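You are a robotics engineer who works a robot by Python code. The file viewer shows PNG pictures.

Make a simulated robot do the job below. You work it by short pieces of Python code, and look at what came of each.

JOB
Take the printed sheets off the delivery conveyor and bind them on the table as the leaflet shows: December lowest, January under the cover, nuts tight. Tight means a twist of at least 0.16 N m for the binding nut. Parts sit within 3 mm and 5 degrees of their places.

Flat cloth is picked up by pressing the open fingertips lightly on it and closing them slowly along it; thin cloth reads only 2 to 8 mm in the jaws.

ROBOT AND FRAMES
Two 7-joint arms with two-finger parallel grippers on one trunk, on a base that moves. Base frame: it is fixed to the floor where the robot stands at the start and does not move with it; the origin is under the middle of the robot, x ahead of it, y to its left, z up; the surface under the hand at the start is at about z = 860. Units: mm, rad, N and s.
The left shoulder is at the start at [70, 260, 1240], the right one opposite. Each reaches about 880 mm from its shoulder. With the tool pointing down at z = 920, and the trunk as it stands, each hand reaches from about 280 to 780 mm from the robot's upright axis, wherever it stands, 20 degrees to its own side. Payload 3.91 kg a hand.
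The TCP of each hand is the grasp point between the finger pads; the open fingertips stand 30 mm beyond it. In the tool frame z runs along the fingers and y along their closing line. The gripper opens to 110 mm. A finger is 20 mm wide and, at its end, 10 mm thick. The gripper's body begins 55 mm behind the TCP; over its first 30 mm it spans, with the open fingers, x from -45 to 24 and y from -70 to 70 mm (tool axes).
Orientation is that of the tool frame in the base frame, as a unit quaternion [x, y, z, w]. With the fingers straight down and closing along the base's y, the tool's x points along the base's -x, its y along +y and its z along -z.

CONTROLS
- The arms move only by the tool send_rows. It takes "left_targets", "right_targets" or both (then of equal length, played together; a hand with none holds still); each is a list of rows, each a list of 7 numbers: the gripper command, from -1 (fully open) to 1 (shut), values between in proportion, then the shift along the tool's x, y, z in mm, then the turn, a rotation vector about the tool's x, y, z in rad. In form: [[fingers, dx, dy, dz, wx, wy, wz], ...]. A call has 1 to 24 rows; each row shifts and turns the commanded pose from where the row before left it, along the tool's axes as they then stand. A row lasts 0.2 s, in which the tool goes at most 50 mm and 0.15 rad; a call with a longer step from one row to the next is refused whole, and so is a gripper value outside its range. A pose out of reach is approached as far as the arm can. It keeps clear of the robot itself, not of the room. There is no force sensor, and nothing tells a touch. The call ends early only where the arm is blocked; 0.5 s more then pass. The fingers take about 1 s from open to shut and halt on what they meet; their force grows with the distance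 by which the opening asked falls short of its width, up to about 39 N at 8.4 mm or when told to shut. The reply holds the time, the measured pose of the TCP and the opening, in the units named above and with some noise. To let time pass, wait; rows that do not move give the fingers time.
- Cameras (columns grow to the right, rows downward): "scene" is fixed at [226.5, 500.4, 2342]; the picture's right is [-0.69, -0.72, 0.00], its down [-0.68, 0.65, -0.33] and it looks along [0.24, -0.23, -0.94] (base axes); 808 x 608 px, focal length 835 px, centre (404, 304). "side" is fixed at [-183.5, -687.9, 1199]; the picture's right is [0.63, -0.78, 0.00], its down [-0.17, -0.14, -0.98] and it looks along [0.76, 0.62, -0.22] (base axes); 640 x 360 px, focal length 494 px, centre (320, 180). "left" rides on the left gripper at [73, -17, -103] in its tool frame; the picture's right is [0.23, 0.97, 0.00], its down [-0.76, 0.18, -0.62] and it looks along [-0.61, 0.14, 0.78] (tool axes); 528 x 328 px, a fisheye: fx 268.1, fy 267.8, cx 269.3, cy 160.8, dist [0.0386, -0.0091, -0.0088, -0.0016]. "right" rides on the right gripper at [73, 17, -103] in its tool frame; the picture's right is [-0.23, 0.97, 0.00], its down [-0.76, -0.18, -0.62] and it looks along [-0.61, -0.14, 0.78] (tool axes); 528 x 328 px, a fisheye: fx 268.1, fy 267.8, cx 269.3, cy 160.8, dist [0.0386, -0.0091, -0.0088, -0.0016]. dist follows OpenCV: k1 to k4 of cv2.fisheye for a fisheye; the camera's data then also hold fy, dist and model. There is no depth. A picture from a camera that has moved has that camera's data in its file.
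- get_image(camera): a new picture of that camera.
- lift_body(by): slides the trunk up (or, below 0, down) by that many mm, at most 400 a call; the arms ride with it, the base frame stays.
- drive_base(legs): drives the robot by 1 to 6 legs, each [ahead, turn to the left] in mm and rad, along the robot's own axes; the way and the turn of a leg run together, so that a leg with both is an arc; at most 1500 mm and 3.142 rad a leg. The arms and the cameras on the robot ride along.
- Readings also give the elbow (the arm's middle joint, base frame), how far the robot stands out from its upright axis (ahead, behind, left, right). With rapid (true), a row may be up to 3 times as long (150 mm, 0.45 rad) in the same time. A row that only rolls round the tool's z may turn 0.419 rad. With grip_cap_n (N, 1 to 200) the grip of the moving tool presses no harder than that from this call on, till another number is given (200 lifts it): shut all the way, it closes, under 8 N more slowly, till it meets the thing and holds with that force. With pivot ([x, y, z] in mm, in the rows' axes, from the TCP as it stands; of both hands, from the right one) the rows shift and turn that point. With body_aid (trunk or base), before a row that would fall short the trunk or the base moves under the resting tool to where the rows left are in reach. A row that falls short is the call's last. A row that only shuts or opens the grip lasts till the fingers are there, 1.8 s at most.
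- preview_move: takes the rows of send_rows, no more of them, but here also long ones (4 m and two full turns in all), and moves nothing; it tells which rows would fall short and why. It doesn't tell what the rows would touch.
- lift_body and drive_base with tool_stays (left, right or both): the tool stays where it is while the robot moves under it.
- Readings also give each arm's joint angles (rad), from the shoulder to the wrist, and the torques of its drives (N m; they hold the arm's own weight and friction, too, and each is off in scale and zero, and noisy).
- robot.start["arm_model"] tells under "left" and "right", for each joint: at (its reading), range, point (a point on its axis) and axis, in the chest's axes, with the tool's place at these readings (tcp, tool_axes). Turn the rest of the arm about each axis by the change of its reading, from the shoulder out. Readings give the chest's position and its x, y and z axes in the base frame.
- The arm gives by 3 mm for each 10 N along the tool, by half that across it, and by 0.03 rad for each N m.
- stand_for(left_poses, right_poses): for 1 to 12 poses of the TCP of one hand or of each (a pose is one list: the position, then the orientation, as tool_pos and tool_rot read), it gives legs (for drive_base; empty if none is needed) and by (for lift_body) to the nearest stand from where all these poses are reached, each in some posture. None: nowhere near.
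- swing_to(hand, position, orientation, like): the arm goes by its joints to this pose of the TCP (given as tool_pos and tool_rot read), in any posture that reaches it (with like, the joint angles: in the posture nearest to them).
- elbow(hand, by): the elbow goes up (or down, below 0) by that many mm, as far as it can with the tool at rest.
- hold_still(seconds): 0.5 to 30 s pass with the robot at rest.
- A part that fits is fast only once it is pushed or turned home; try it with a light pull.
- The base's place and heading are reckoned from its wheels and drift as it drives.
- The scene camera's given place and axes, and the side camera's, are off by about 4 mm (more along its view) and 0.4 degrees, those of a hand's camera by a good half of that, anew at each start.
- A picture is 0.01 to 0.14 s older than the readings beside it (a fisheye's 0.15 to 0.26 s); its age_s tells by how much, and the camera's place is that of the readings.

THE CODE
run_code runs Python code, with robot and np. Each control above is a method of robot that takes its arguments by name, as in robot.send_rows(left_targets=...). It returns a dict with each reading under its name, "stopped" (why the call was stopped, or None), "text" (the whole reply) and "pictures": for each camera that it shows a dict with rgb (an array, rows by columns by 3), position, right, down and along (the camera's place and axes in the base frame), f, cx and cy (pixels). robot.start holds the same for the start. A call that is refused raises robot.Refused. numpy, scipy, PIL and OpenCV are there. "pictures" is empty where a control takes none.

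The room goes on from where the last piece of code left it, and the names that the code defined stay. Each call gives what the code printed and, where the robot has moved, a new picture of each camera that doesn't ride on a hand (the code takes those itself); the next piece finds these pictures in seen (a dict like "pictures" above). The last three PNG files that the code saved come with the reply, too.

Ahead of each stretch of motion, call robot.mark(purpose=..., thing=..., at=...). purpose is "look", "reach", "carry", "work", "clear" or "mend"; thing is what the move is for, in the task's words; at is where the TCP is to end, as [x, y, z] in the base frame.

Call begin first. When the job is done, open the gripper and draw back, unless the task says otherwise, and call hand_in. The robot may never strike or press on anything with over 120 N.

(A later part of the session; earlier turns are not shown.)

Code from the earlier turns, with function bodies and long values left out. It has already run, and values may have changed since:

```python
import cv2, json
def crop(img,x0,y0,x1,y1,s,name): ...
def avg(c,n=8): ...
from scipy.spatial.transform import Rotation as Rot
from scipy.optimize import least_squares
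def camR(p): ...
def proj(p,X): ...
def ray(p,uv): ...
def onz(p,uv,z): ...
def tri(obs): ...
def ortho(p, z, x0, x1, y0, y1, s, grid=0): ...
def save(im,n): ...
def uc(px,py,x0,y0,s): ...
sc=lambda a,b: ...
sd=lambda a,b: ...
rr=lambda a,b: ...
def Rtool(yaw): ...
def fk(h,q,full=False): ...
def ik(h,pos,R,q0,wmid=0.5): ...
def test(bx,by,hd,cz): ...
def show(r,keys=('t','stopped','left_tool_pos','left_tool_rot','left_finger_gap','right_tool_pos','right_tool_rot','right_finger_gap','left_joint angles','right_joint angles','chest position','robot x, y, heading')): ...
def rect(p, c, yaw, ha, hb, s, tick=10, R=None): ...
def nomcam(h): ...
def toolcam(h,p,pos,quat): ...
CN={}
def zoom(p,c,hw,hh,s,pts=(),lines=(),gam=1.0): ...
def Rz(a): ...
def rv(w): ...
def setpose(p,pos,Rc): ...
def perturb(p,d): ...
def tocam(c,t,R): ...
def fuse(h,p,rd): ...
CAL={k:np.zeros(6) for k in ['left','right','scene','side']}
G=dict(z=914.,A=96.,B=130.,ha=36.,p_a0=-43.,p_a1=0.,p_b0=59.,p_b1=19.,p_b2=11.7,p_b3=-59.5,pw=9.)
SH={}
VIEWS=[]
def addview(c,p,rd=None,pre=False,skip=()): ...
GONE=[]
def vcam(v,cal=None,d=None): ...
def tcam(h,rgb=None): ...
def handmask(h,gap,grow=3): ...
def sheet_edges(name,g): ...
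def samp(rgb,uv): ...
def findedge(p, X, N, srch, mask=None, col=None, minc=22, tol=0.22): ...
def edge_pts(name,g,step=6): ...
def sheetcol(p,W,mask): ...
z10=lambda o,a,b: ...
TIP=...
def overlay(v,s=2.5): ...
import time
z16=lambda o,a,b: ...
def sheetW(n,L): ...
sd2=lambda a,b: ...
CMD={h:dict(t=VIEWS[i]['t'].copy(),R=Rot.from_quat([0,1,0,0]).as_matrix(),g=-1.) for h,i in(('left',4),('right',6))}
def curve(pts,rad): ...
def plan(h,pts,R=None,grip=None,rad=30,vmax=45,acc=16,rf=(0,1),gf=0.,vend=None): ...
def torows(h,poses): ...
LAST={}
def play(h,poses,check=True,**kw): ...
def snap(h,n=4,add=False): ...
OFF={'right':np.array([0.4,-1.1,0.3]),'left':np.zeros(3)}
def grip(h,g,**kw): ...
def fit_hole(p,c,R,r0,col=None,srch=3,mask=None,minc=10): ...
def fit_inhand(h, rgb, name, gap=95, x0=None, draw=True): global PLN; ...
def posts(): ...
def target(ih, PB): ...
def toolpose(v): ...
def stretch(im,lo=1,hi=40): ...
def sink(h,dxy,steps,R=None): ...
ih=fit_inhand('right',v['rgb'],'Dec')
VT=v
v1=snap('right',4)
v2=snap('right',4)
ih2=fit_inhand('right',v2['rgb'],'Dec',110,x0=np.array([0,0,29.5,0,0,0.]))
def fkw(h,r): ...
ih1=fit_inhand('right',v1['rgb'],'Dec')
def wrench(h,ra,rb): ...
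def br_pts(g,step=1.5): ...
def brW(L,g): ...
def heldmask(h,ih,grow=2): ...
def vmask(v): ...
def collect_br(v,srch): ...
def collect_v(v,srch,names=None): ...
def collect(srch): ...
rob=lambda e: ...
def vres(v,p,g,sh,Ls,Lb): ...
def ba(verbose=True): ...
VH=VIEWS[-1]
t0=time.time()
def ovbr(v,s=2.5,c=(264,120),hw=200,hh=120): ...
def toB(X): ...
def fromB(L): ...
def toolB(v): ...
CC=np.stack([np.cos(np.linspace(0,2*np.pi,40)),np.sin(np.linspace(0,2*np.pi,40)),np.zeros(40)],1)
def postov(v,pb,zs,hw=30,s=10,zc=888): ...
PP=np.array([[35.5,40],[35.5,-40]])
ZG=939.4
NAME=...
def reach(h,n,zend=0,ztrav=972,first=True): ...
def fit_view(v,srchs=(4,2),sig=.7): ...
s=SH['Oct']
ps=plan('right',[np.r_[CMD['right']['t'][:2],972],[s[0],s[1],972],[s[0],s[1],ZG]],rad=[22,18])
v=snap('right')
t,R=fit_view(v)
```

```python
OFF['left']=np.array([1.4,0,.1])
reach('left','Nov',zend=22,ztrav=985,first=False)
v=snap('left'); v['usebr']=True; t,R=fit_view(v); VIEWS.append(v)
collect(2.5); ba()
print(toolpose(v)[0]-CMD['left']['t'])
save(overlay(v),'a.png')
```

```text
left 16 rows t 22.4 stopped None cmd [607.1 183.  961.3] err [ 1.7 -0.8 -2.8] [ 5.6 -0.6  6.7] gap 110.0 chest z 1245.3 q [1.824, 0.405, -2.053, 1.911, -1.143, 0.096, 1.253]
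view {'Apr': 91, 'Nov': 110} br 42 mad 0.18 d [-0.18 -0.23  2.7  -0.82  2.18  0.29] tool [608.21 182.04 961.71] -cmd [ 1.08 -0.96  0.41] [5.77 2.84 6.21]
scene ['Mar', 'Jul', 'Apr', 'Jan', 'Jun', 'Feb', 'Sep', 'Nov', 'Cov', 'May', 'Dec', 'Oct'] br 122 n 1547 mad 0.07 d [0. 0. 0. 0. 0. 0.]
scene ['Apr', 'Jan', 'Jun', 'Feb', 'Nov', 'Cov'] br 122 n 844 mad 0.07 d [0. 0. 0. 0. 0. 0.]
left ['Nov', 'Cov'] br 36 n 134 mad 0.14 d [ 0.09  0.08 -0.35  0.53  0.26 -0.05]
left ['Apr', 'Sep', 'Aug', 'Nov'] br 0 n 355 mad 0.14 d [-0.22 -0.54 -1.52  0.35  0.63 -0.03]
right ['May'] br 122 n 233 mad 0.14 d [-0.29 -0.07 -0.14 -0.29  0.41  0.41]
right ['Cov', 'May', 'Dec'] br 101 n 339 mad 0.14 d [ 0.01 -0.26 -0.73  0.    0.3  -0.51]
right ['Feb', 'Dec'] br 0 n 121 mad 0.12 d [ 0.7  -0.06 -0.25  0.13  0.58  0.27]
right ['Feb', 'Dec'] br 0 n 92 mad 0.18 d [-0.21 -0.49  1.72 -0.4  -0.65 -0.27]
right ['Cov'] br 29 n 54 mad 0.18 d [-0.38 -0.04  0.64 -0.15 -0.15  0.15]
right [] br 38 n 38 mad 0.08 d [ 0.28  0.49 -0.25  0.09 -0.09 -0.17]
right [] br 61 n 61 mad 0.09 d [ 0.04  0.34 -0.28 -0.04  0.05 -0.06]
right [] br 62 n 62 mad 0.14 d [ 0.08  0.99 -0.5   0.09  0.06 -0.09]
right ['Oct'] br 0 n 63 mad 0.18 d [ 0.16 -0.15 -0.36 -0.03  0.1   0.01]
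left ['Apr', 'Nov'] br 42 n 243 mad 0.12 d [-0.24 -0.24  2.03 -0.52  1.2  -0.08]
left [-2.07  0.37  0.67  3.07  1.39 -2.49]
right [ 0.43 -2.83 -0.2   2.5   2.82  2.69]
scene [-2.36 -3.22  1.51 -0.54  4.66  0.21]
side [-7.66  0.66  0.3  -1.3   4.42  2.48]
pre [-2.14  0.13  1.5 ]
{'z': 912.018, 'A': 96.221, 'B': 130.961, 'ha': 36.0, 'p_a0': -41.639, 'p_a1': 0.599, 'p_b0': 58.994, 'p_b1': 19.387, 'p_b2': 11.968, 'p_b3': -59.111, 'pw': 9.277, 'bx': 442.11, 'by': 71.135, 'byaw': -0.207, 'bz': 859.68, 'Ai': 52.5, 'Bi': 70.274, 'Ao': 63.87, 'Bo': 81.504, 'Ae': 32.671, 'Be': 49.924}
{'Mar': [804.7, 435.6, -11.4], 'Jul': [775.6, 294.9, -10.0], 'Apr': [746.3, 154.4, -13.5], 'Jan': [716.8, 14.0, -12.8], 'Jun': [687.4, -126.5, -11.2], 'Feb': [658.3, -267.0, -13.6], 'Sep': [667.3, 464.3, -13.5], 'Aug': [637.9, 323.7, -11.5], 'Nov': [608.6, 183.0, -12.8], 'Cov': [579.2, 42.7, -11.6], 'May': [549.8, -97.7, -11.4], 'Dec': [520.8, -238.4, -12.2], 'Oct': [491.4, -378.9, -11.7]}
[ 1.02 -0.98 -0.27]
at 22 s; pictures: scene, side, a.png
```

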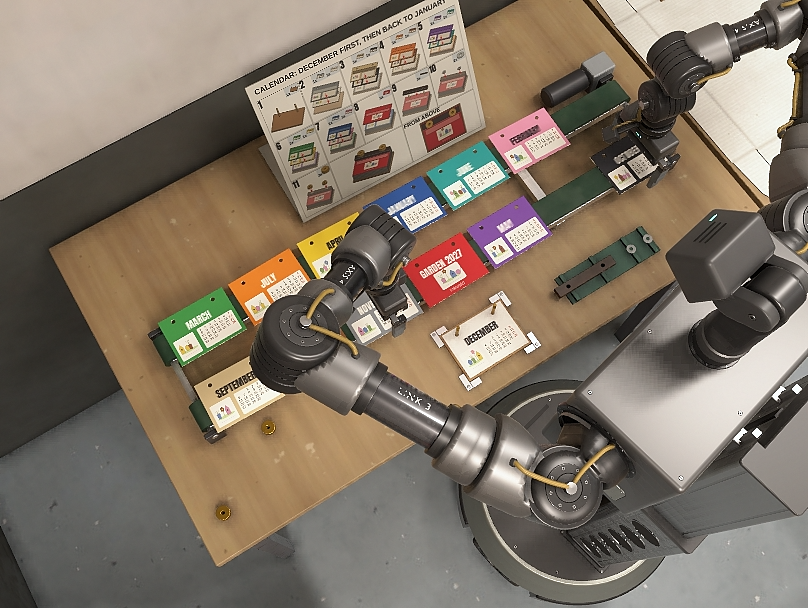

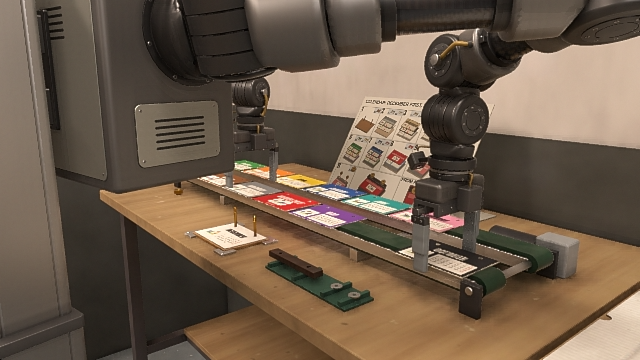

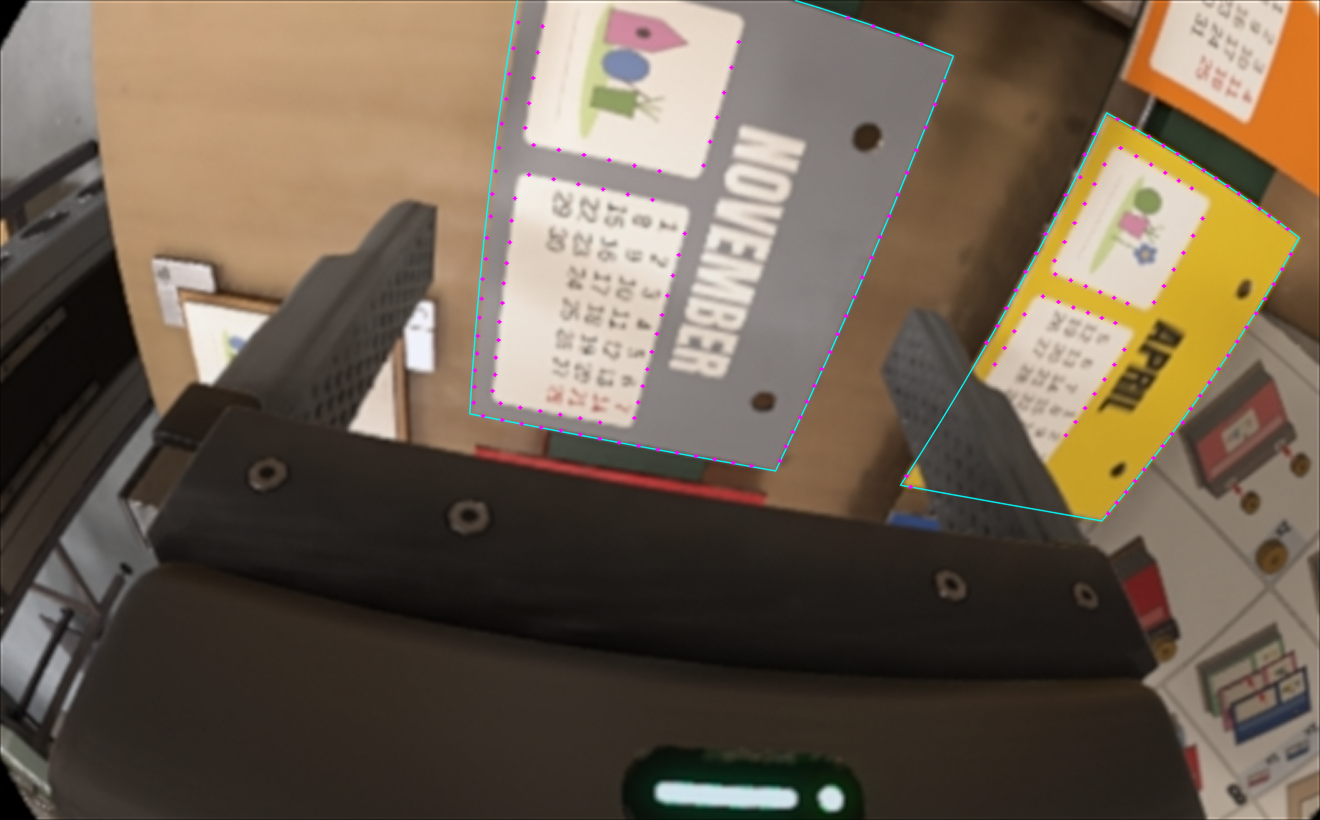

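```python
for k in('scene','left','right'):
    for j in 'opb': G['e'+j+k]=0.
G['A']=95.;G['B']=130.
IDX={k:edge_pts(k,G)[2] for k in('Dec','Jan')}
def vres(v,p,g,sh,Ls,Lb):
    ee=[]; c=v['c']
    for n,(ok,uv,nn) in v['obs'].items():
        k='Dec' if n in('Dec','Cov') else 'Jan'; L=Ls[k][ok]; s=sh[n]
        ee.append(((proj(p,L@Rz(s[2]).T+[s[0],s[1],g['z']])-uv)*nn).sum(1)+np.where(IDX[k][ok]<4,g['eo'+c],g['ep'+c]))
    if 'br' in v:
        ok,uv,nn=v['br']; ee.append(((proj(p,brW(Lb[ok],g))-uv)*nn).sum(1)+g['eb'+c])
    return np.concatenate(ee) if ee else np.zeros(0)
import inspect
def ba(verbose=True):
    gk=[k for k in G if k not in('A','B','ha','Ai')]; sk=list(SH); hv=[v for v in VIEWS if 'gap' in v]
    x0=np.r_[np.concatenate([CAL[k] for k in['left','right','scene','pre']]),[G[k] for k in gk],np.concatenate([SH[k] for k in sk]),np.concatenate([v['d'] for v in hv])]
    def un(x):
        cal=dict(left=x[:6],right=x[6:12],scene=x[12:18],pre=x[18:21],side=CAL['side']); i=21
        g=dict(G); g.update(zip(gk,x[i:i+len(gk)])); i+=len(gk)
        sh={k:x[i+3*j:i+3*j+3] for j,k in enumerate(sk)}; i+=3*len(sk)
        return cal,g,sh,{id(v):x[i+6*j:i+6*j+6] for j,v in enumerate(hv)}
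    cache={}
    def f(x,rep=False):
        cal,g,sh,ds=un(x); res=[]; key=tuple(g.values())
        if key not in cache: cache[key]=({k:edge_pts(k,g)[0] for k in('Dec','Jan')},br_pts(g)[0])
        Ls,Lb=cache[key]
        for v in VIEWS:
            e=vres(v,vcam(v,cal,ds.get(id(v))),g,sh,Ls,Lb); res.append(rob(e))
            if rep and len(e): print(v['c'],list(v['obs'])[:5],'br',v['br'][0].sum() if 'br' in v else 0,'n',len(e),'mad',np.median(abs(e)).round(2),'d',ds.get(id(v),np.zeros(6))*[1,1,1,1e3,1e3,1e3])
        for h in['left','right']:
            c=perturb(CN[h],cal[h])
            e=np.array([proj(c,np.array([a*g['pw'],y,30.]))-uv for (a,y),uv in TIP[h]]); res.append(e.ravel()/0.4)
            res.append(cal[h]/[2.3,2.3,2.3,.004,.004,.004])
        res+=[cal['scene']/[5,5,8,.007,.007,.007],cal['pre']/[2,2,.003],[(g['pw']-9.5)/.7],[g[k]/.25 for k in gk if k[0]=='e']]
        res+=[(np.array([g[k] for k in gk])-[G[k] for k in gk])/20]+[(sh[k]-SH[k])/[30,30,.3] for k in sk]
        res+=[d/[.9,.9,.9,.0012,.0012,.0012] for d in ds.values()]
        return np.concatenate(res)
    s=least_squares(f,x0,x_scale='jac',max_nfev=10)
    cal,g,sh,ds=un(s.x)
    if verbose: f(s.x,True)
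    CAL.update(cal); G.update(g); SH.update(sh)
    for v in hv: v['d']=ds[id(v)]
    if verbose:
        for k in CAL: print(k,CAL[k]*([1,1,1,1e3,1e3,1e3] if k!='pre' else [1,1,1e3]))
        print({k:round(float(v),3) for k,v in G.items()})
        print({k:(v*[1,1,57.3]).round(1).tolist() for k,v in SH.items()})
ba(False); collect(2); ba(); KS=1.0
t,R=toolpose(v); print(t,t-CMD['left']['t'],R.T@(np.r_[SH['Nov'][:2],G['z']]-t))
_=fit_inhand('left',v['rgb'],'Nov',110,x0=np.array([0,0,48,0,0,0.]))
for x,n in((VH,'Dec'),(VT,'Dec')):
    x['ih']=fit_inhand('right',x['rgb'],n); t,R=toolpose(x); print(*toolB(x),'holes',toB(x['ih']['H']@R.T+t).ravel())
x=v2; x['ih']=fit_inhand('right',x['rgb'],'Dec',110,x0=ih2['x']); t,R=toolpose(x); print(*toolB(x),'holes',toB(x['ih']['H']@R.T+t).ravel())
save(postov(v2,PP,[(865,2.75),(880,2.75),(898,3),(909.5,1.9)]),'a.png')
```

```text
scene ['Mar', 'Jul', 'Apr', 'Jan', 'Jun'] br 122 n 1547 mad 0.07 d [0. 0. 0. 0. 0. 0.]
scene ['Apr', 'Jan', 'Jun', 'Feb', 'Nov'] br 122 n 844 mad 0.06 d [0. 0. 0. 0. 0. 0.]
left ['Nov', 'Cov'] br 36 n 134 mad 0.11 d [ 0.09  0.15 -0.37  0.3   0.2  -0.05]
left ['Apr', 'Sep', 'Aug', 'Nov'] br 0 n 355 mad 0.12 d [-0.07 -0.75 -1.63  0.08  0.43 -0.13]
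right ['May'] br 122 n 233 mad 0.14 d [-0.5  -0.12 -0.27 -0.14  0.33  0.28]
right ['Cov', 'May', 'Dec'] br 101 n 340 mad 0.12 d [-0.02 -0.4  -0.96 -0.04  0.2  -0.56]
right ['Feb', 'Dec'] br 0 n 120 mad 0.08 d [ 1.05 -0.02 -0.62  0.08  0.35  0.08]
right ['Feb', 'Dec'] br 0 n 90 mad 0.08 d [-0.19 -0.33  2.11 -0.09 -0.11 -0.  ]
right ['Cov'] br 28 n 54 mad 0.2 d [-0.68  0.06  0.59 -0.32 -0.4  -0.04]
right [] br 38 n 38 mad 0.07 d [ 0.42  0.54  0.11  0.05 -0.05  0.05]
right [] br 61 n 61 mad 0.07 d [-0.1   0.34 -0.22 -0.07  0.05 -0.03]
right [] br 62 n 62 mad 0.08 d [ 0.05  0.98 -0.29 -0.01  0.06  0.1 ]
right ['Oct'] br 0 n 64 mad 0.19 d [ 0.21 -0.14 -0.71 -0.01  0.12  0.02]
left ['Apr', 'Nov'] br 42 n 243 mad 0.12 d [-0.27 -0.25  2.27 -0.45  0.65  0.  ]
left [-1.96  0.45  0.73  3.44  0.53 -2.31]
right [ 0.68 -2.99 -0.    1.91  0.61  1.95]
scene [ 0.32 -2.18  0.35 -1.46  6.09  0.02]
side [-7.66  0.66  0.3  -1.3   4.42  2.48]
pre [-2.01  0.12  1.15]
{'z': 912.354, 'A': 95.0, 'B': 130.0, 'ha': 36.0, 'p_a0': -41.493, 'p_a1': 0.429, 'p_b0': 58.789, 'p_b1': 19.429, 'p_b2': 11.819, 'p_b3': -58.939, 'pw': 9.281, 'bx': 442.295, 'by': 71.039, 'byaw': -0.207, 'bz': 860.253, 'Ai': 52.5, 'Bi': 70.343, 'Ao': 63.767, 'Bo': 81.263, 'Ae': 32.616, 'Be': 50.098, 'eoscene': -0.221, 'epscene': 0.052, 'ebscene': 0.063, 'eoleft': -0.472, 'epleft': 0.182, 'ebleft': 0.11, 'eoright': -0.345, 'epright': 0.083, 'ebright': -0.181}
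{'Mar': [804.5, 435.3, -11.4], 'Jul': [775.4, 294.8, -10.0], 'Apr': [746.2, 154.5, -13.5], 'Jan': [716.8, 14.2, -12.8], 'Jun': [687.5, -126.1, -11.2], 'Feb': [658.3, -266.6, -13.5], 'Sep': [667.3, 464.0, -13.5], 'Aug': [637.9, 323.6, -11.6], 'Nov': [608.7, 183.0, -12.8], 'Cov': [579.5, 42.8, -11.6], 'May': [550.1, -97.5, -11.4], 'Dec': [521.2, -238.1, -12.1], 'Oct': [491.7, -378.6, -11.7]}
[608.12 182.02 961.27] [ 0.99 -0.98 -0.03] [ 0.84  0.44 48.92]
in hand Nov [ 0.92  0.44 48.46] [-4.2 -3.4  7.1] n 266 mad 0.14 edge {0: 0.02, 1: -0.74, 2: 0.12, 3: 0.08, 4: 0.1, 5: 0.1, 6: -0.1, 7: -0.22, 9: -0.18, 10: -0.09, 11: -0.01, 20: 0.3, 21: 0.17}
in hand Dec [ 0.04 -0.33 25.21] [-5.  -2.3  3.1] n 110 mad 0.1 edge {0: 0.16, 1: -0.01, 2: -0.14, 20: 0.03, 21: 0.06}
[ -0.86   3.   942.37] [ 3.51  1.45 -3.91] holes [ 34.36  42.88 917.33  33.79 -37.12 917.24]
in hand Dec [ 0.03 -0.29 25.04] [-7.  -7.1  3.2] n 82 mad 0.12 edge {0: 0.06, 1: -0.01, 2: -0.05, 20: -0.27, 21: -0.05}
[ -0.8    1.36 927.75] [ 3.21  1.3  -2.78] holes [ 34.42  41.26 902.76  33.94 -38.74 903.07]
in hand Dec [-0.97  2.13 27.17] [-6.   4.  -1.1] n 115 mad 0.12 edge {0: 0.06, 1: -0.0, 2: -0.09, 20: -0.32, 21: -0.04}
[ -1.87   1.72 890.99] [ 0.35  0.18 -1.89] holes [ 35.59  40.73 864.2   35.53 -39.27 863.85]
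at 22 s; pictures: a.png
```

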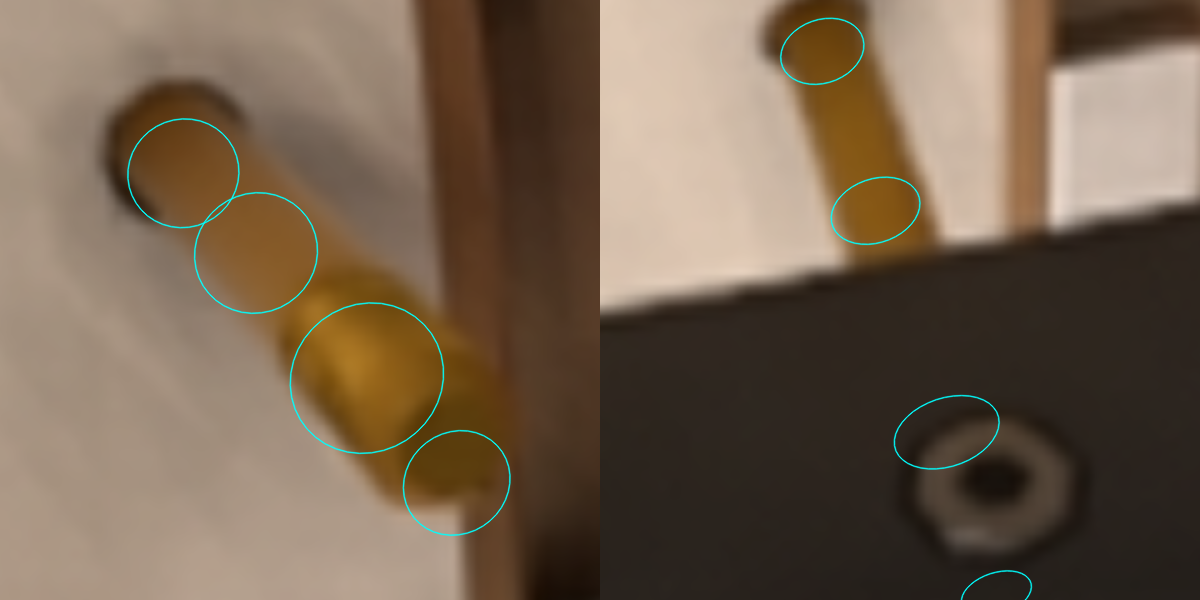

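```python
PT=np.array([[35.8,40.8,0],[35.8,-39.2,0]])
OFF['left']=np.array([1.0,-1.0,0]); YOFF={'left':0.006,'right':0.0045}
s=SH['Nov']
robot.mark(purpose='reach',thing='November sheet',at=[s[0],s[1],938.4])
play('left',plan('left',[CMD['left']['t']+[0.6,0.8,-22.9]],Rz(-.006)@CMD['left']['R']))
HOFF={'right':np.array([1.5,0.3,0.]),'left':np.array([1.0,-1.0,0])}
IH={}
def take(h,n):
    s=SH[n]; robot.mark(purpose='reach',thing=NAME[n]+' sheet',at=CMD[h]['t'].tolist())
    r=grip(h,1,grip_cap_n=12); v=snap(h); IH[h]=fit_inhand(h,v['rgb'],n); GONE.append(n)
    if not 93.5<r[h+'_finger_gap']<96.5 or IH[h]['t'][2]>27.8: raise RuntimeError('grasp?')
    return v
def carry(h,n,ztop,lift=34):
    ih=IH[h]; xy,Rg=target(ih,fromB(PT)); c=CMD[h]['t']
    end=np.r_[xy,916+ih['t'][2]]-HOFF[h]
    ps=plan(h,[c+[0,0,lift],np.r_[end[:2],c[2]+lift],end],Rz(-YOFF[h])@Rg,rad=20,rf=(.1,.9))
    pv=robot.preview_move(**{h+'_targets':torows(h,ps)})['text']
    if pv!='every row is in reach': raise RuntimeError(pv)
    robot.mark(purpose='carry',thing=NAME[n]+' sheet',at=[xy[0],xy[1],ztop+30.5])
    play(h,ps,check=False)
def over(h,n,x0=None,gap=95):
    v=snap(h,6); v['ih']=fit_inhand(h,v['rgb'],n,gap,x0=IH[h]['x'] if x0 is None else x0); v['usebr']=True; v['skip']=set(SH)
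    t,R=fit_view(v,sig=1.0); HB=toB(v['ih']['H']@R.T+t); e=HB-PT
    v['err']=e[:,:2].mean(0); v['yerr']=-(e[0,0]-e[1,0])/80; v['zh']=HB[:,2].mean()
    print('holes',HB.ravel(),'err a,b',v['err'],'yaw mrad',round(v['yerr']*1e3,1),'tilt',toolB(v)[1])
    return v
def holepic(v,hw=16,s=18,gain=1.):
    pt=tcam(v['c'],np.clip(v['rgb']*gain,0,255).astype(np.uint8)); p=vcam(v)
    return np.hstack([zoom(pt,proj(pt,H),hw,hw,s,lines=[proj(p,fromB(CC*1.9+[P[0],P[1],908.8]))])[0] for H,P in zip(v['ih']['H'],PT)])
take('left','Nov'); save(LAST['im'],'c.png')
carry('left','Nov',864.2)
vo=over('left','Nov'); save(ovbr(vo,3.5),'a.png'); save(holepic(vo,gain=1.6),'b.png')
```

```text
left 3 rows t 23.3 stopped None cmd [607.7 183.8 938.4] err [ 1.2 -2.2 -0.4] [ 5.6 -0.6  4.2] gap 110.0 chest z 1245.3 q [1.778, 0.401, -2.066, 1.89, -1.126, 0.056, 1.229]
left 1 rows t 25.3 stopped None cmd [607.7 183.8 938.4] err [ 1.4 -1.8 -0.3] [ 5.6 -0.6  4.2] gap 94.4 chest z 1245.3 q [1.778, 0.403, -2.066, 1.892, -1.126, 0.052, 1.227]
in hand Nov [-0.37 -0.19 23.24] [2.6 3.8 0.5] n 201 mad 0.13 edge {0: -0.04, 1: -1.26, 2: 0.18, 4: 0.04, 5: 0.02, 6: 0.05, 7: -0.2, 8: 0.2, 9: -0.18, 10: -0.04, 20: 0.18, 21: 0.17}
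left 10 rows t 27.8 stopped None cmd [442.2  73.  939.2] err [ 0.8 -2.5  0.9] [-1.3  1.6  6.7] gap 94.4 chest z 1247.3 q [1.738, 0.044, -1.962, 2.321, -1.171, -0.129, 2.009]
in hand Nov [-0.4  -0.2  23.28] [0.7 7.1 0.2] n 184 mad 0.11 edge {0: 0.1, 1: -1.28, 2: -0.01, 4: 0.07, 5: 0.01, 6: 0.07, 7: -0.25, 8: 0.11, 9: -0.12, 10: -0.02, 20: 0.08, 21: 0.0}
view {} br 28 mad 0.08 d [-0.89  0.5   0.58  0.04  0.12 -0.19] tool [442.28  71.59 939.75] -cmd [ 0.07 -1.45  0.51] [-1.71  2.02  6.09]
holes [ 34.92  40.09 916.59  34.94 -39.91 916.19] err a,b [-0.87 -0.71] yaw mrad 0.3 tilt [-2.09  1.62  0.58]
at 28 s; pictures: scene, side, c.png, a.png, b.png
```

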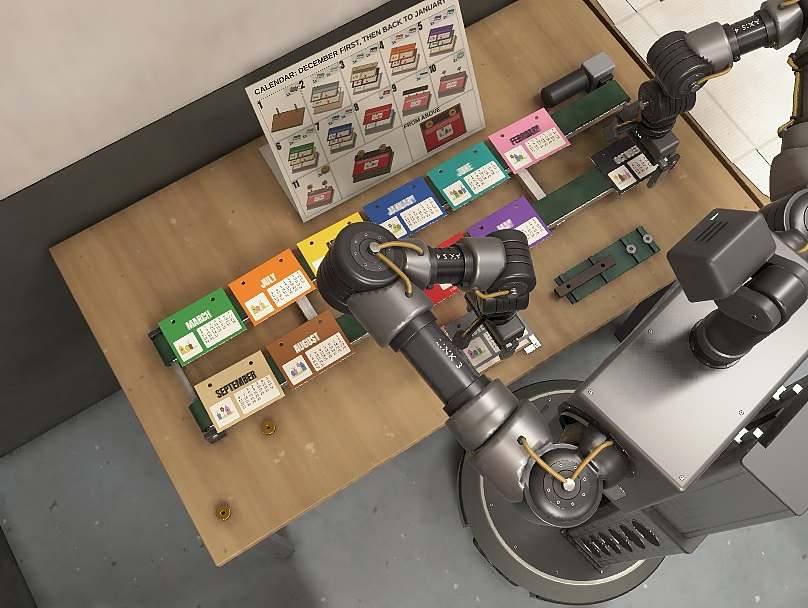

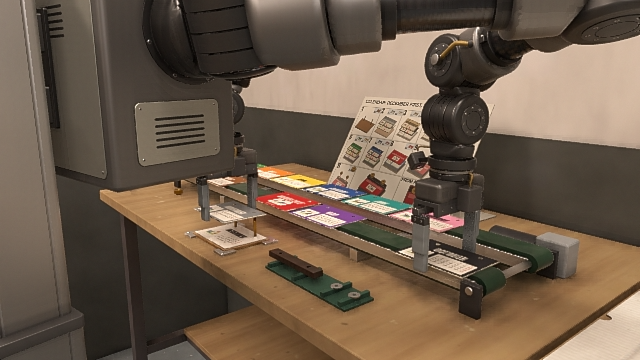

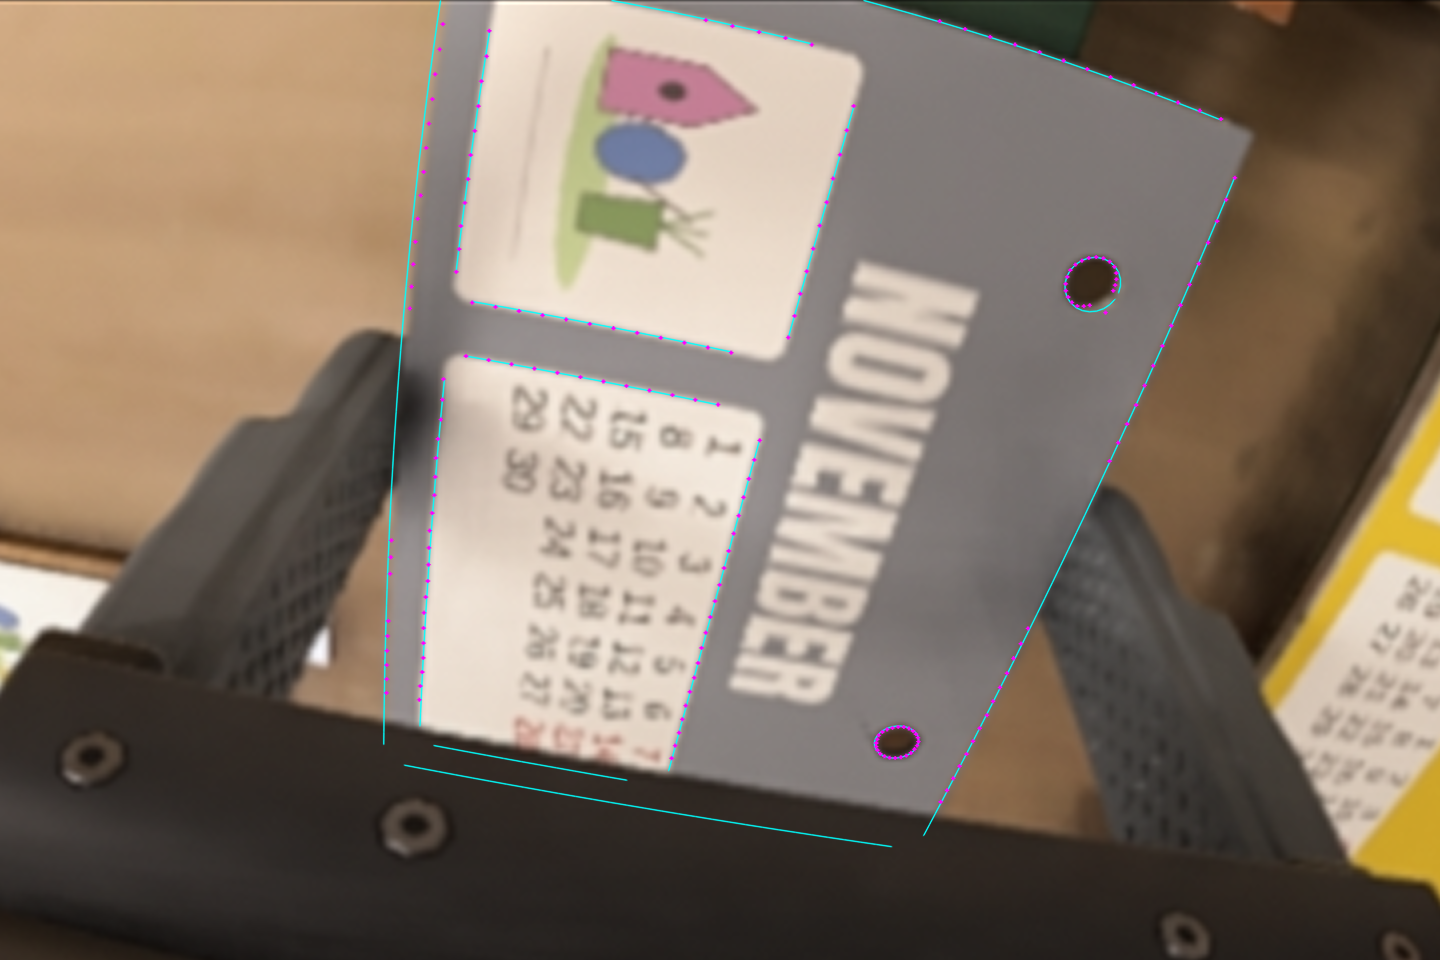

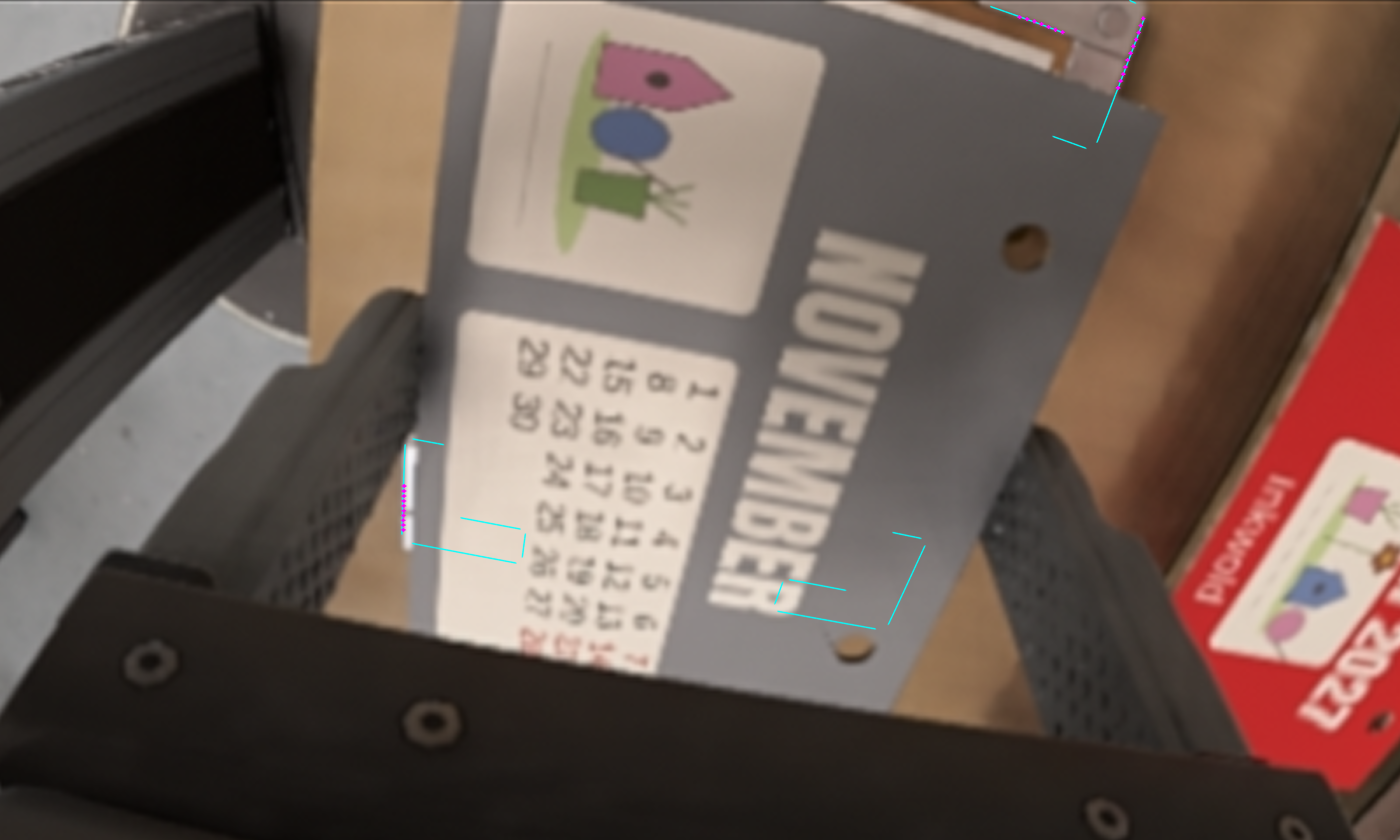

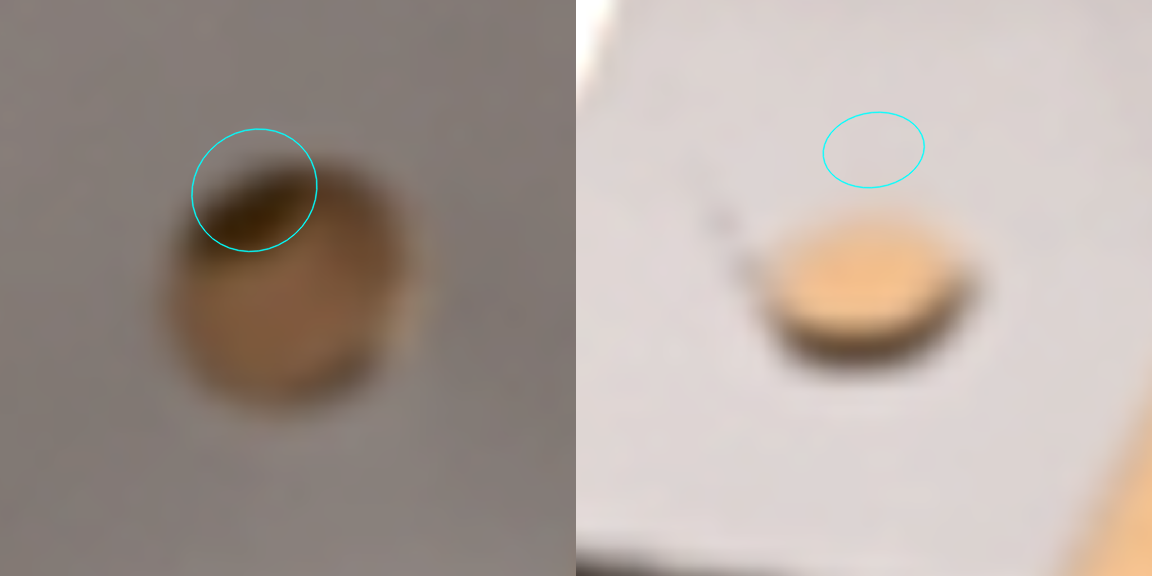

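```python
for i in range(3):
    q=robot.get_image(camera='left'); print(q['taken'],q['pictures']['left']['age_s'],q['pictures']['left']['position'],np.abs(cv2.GaussianBlur(q['pictures']['left']['rgb'].astype(float)-vo['rgb'],(0,0),1)).max())
vo2=over('left','Nov')
r=robot.hold_still(seconds=0.5); LAST['r']=r; print(r['t'],r['left_tool_pos'],r['left_joint angles'])
vo3=over('left','Nov')
save(holepic(vo3,gain=1.6),'a.png')
```

```text
0.194 [ 441.8  146.8 1041.1] 8.68511757701257
 0.194 [ 441.8  146.8 1041.1] 19.058127223181952
 0.194 [ 441.8  146.8 1041.1] 10.790092060396253
in hand Nov [-0.4  -0.21 23.27] [1.  6.8 0.4] n 184 mad 0.11 edge {0: 0.1, 1: -1.3, 2: 0.0, 4: 0.06, 5: 0.0, 6: 0.08, 7: -0.23, 8: 0.12, 9: -0.12, 10: -0.02, 20: 0.1, 21: -0.01}
view {} br 28 mad 0.08 d [-0.89  0.5   0.57  0.04  0.12 -0.18] tool [442.28  71.59 939.74] -cmd [ 0.07 -1.45  0.5 ] [-1.71  2.02  6.09]
holes [ 34.92  40.09 916.56  34.93 -39.91 916.19] err a,b [-0.87 -0.71] yaw mrad 0.1 tilt [-2.09  1.62  0.58]
28.3 [443.0, 70.4, 940.2] [1.738, 0.044, -1.962, 2.321, -1.171, -0.129, 2.009]
in hand Nov [-0.4  -0.19 23.29] [0.6 7.3 0. ] n 182 mad 0.12 edge {0: 0.09, 1: -1.15, 2: -0.02, 4: 0.06, 5: 0.02, 6: 0.08, 7: -0.29, 8: 0.1, 9: -0.12, 10: -0.01, 20: 0.16, 21: -0.03}
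view {} br 30 mad 0.13 d [-0.78  0.66 -1.4   0.02  0.16  0.41] tool [442.38  71.65 937.81] -cmd [ 0.17 -1.39 -1.42] [-1.85  2.17  6.65]
holes [ 34.98  40.2  914.64  35.07 -39.8  914.24] err a,b [-0.78 -0.6 ] yaw mrad 1.1 tilt [-2.26  1.74  1.13]
at 28 s; pictures: scene, side, a.png
```

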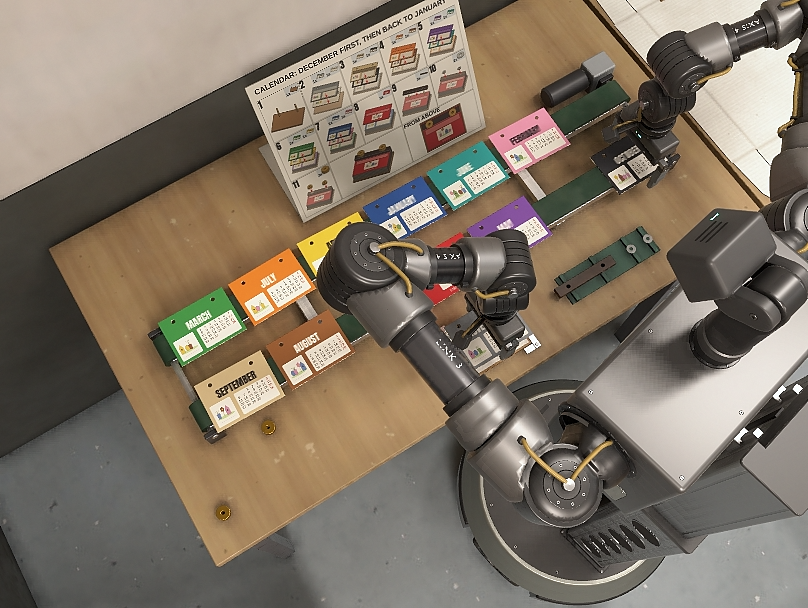

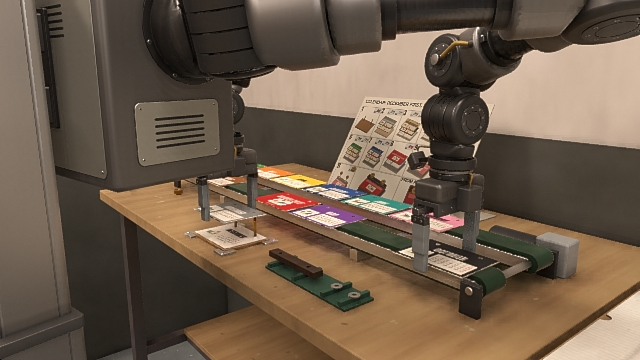

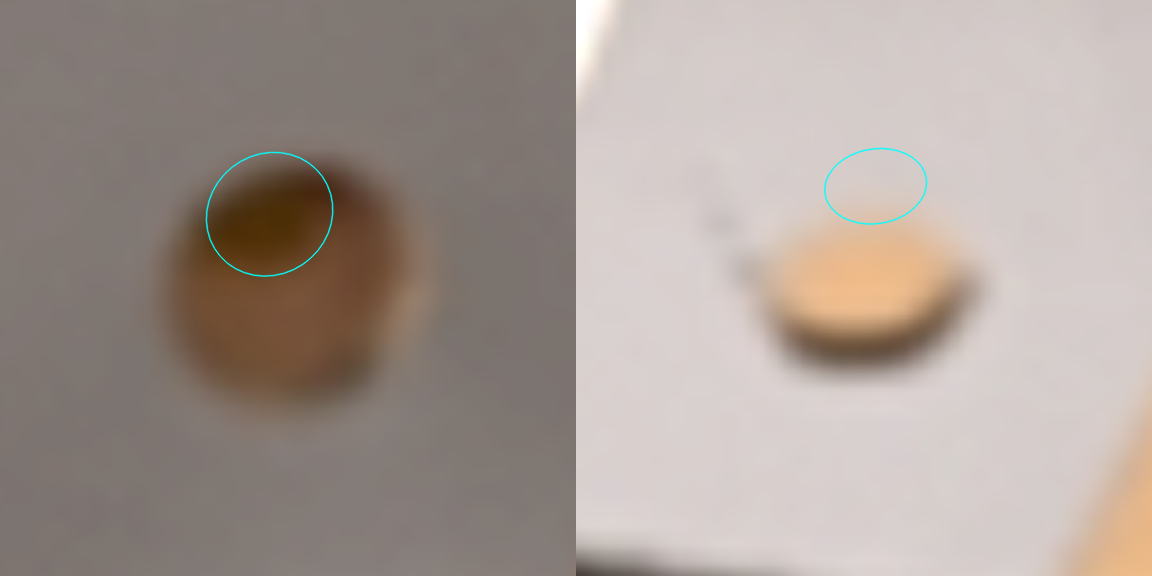

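```python
def thread(h,v,steps=(1,2,3,4,3,.6)):
    e=v['err']; Rn=Rz(-v['yerr'])@CMD[h]['R']
    d=Rz(G['byaw'])@[-e[0],-e[1]+35*v['yerr'],0]
    play(h,sink(h,d[:2],steps,Rn),check=False)
thread('left',vo3)
vt=over('left','Nov'); save(holepic(vt,gain=1.3),'a.png'); save(ovbr(vt,3.5),'b.png')
```

```text
left 6 rows t 29.8 stopped None cmd [443.1  73.5 925.6] err [ 2.7 -1.7  0.8] [-1.3  1.6  7.8] gap 94.4 chest z 1247.3 q [1.705, 0.044, -1.984, 2.297, -1.171, -0.161, 1.984]
in hand Nov [-0.52 -0.24 23.3 ] [-2.8  3.5  1.2] n 184 mad 0.15 edge {0: 0.08, 1: -1.17, 2: -0.02, 4: 0.02, 5: -0.03, 6: -0.04, 7: -0.19, 8: -0.05, 9: -0.07, 10: -0.07, 20: -0.3, 21: -0.13}
view {} br 33 mad 0.1 d [-1.59  0.36 -1.11 -0.05  0.25  0.31] tool [443.98  72.74 925.09] -cmd [ 0.88 -0.77 -0.54] [-0.26  1.98  7.58]
holes [ 36.33  41.47 901.94  36.31 -38.53 901.71] err a,b [0.52 0.67] yaw mrad -0.2 tilt [-0.66  1.88  0.98]
at 30 s; pictures: scene, side, a.png, b.png
```

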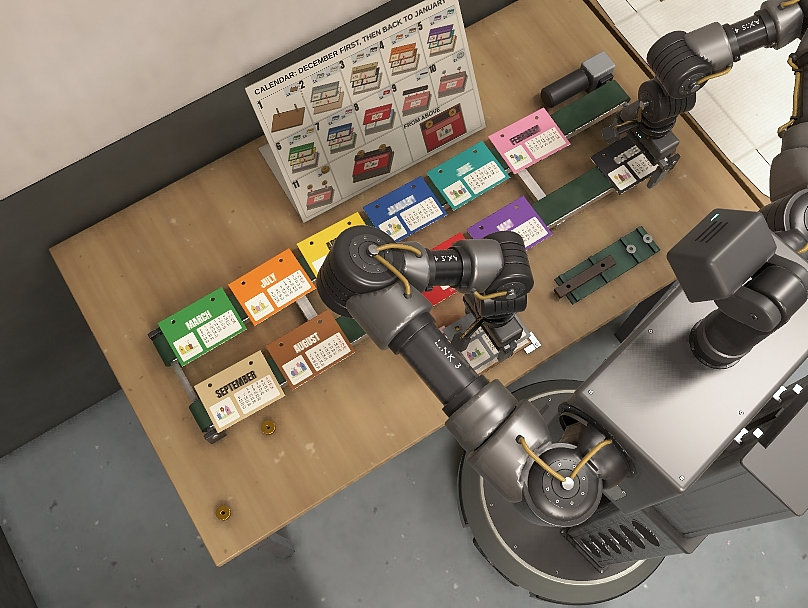

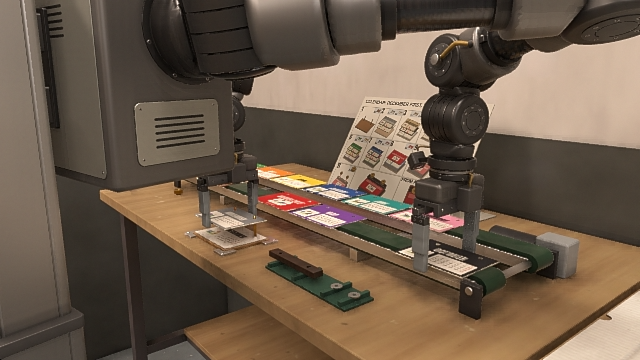

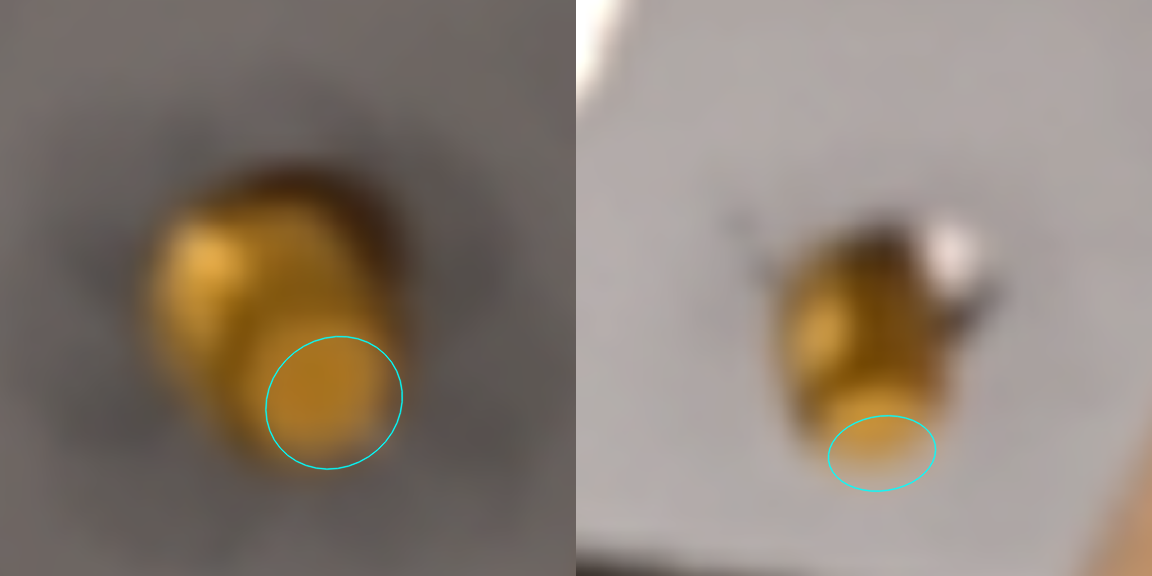

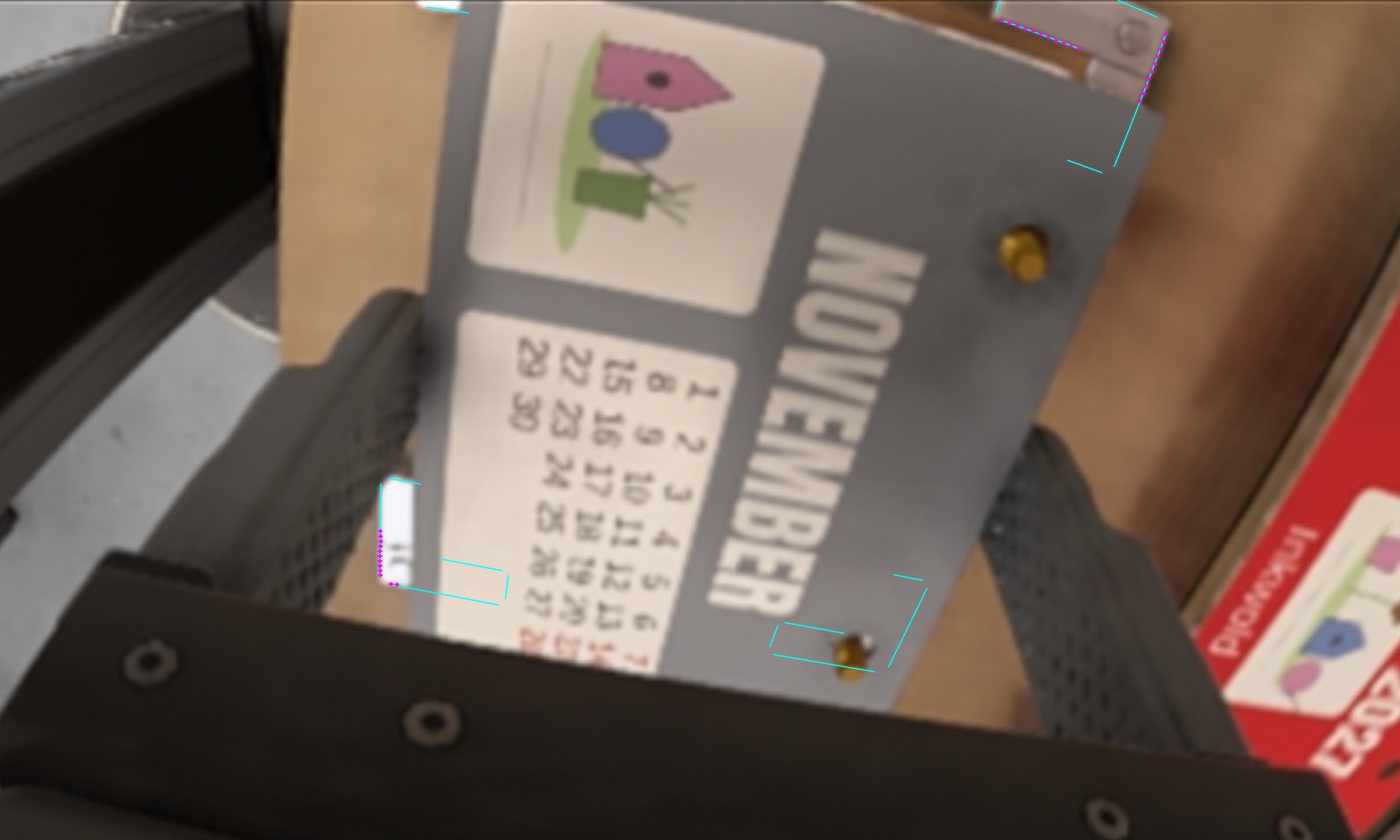

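```python
def lower(h,v,ztop,dab=None):
    # down till the fingertips are level with the top of the stack
    e=-v['err']*.8 if dab is None else dab; dz=toolpose(v)[0][2]-(ztop+30.2)
    d=Rz(G['byaw'])@[e[0],e[1],0]; n=max(3,int(np.ceil(dz/8))); w=np.sin(np.linspace(0.35,np.pi-.3,n)); w=w/w.sum()*dz
    play(h,sink(h,d[:2],w),check=False)
def release(h,n):
    ra=LAST['r']; v1=snap(h,2); i1=fit_inhand(h,v1['rgb'],n,x0=IH[h]['x'],draw=False)
    robot.mark(purpose='clear',thing=NAME[n]+' sheet',at=CMD[h]['t'].tolist())
    rb=grip(h,-1); print('load before release',wrench(h,ra,rb)[:3])
    v=over(h,n,x0=np.array([0,0,29.,0,0,0]),gap=110)
    return v
lower('left',vt,864.1,dab=[-.7,-.5])
vr=release('left','Nov')
save(ovbr(vr,3.5),'a.png'); save(postov(vr,PT,[(866,2.75),(880,2.75),(898,3),(908.8,1.9)]),'b.png')
```

```text
left 4 rows t 30.9 stopped None cmd [442.3  73.2 894.8] err [ 2.1 -2.2  2.5] [2.2 6.9 5. ] gap 94.4 chest z 1247.5 q [1.632, 0.04, -2.025, 2.243, -1.168, -0.218, 1.934]
in hand Nov [-0.49 -0.23 22.62] [ -3.8 107.    0.2] n 175 mad 0.14 edge {0: 0.05, 1: -1.4, 2: 0.54, 4: 0.08, 5: 0.1, 6: 0.06, 7: -0.03, 8: 0.2, 9: -0.12, 10: -0.08, 20: -0.14, 21: 0.04}
left 1 rows t 32.2 stopped None cmd [442.3  73.2 894.8] err [ 2.2 -2.9 -1.7] [0. 0. 5.] gap 110.1 chest z 1247.1 q [1.627, 0.031, -2.032, 2.243, -1.171, -0.232, 1.941]
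load before release [0.22 1.19 8.17]
in hand Nov [ 0.16 -2.76 25.77] [-12.2   1.8 -12.1] n 203 mad 0.15 edge {0: 0.09, 1: -1.13, 2: -0.01, 4: 0.04, 5: 0.1, 6: -0.08, 7: -0.14, 8: 0.19, 9: -0.16, 10: -0.09, 20: -0.15, 21: -0.18}
view {} br 57 mad 0.11 d [-0.03  0.39 -1.65 -0.12  0.08  0.22] tool [444.19  71.43 891.37] -cmd [ 1.88 -1.73 -3.47] [ 2.01 -0.82  5.43]
holes [ 33.89  41.37 866.2   34.76 -38.62 865.9 ] err a,b [-1.48  0.57] yaw mrad 10.9 tilt [ 2.13 -0.38 -1.18]
at 32 s; pictures: scene, side, a.png, b.png
```

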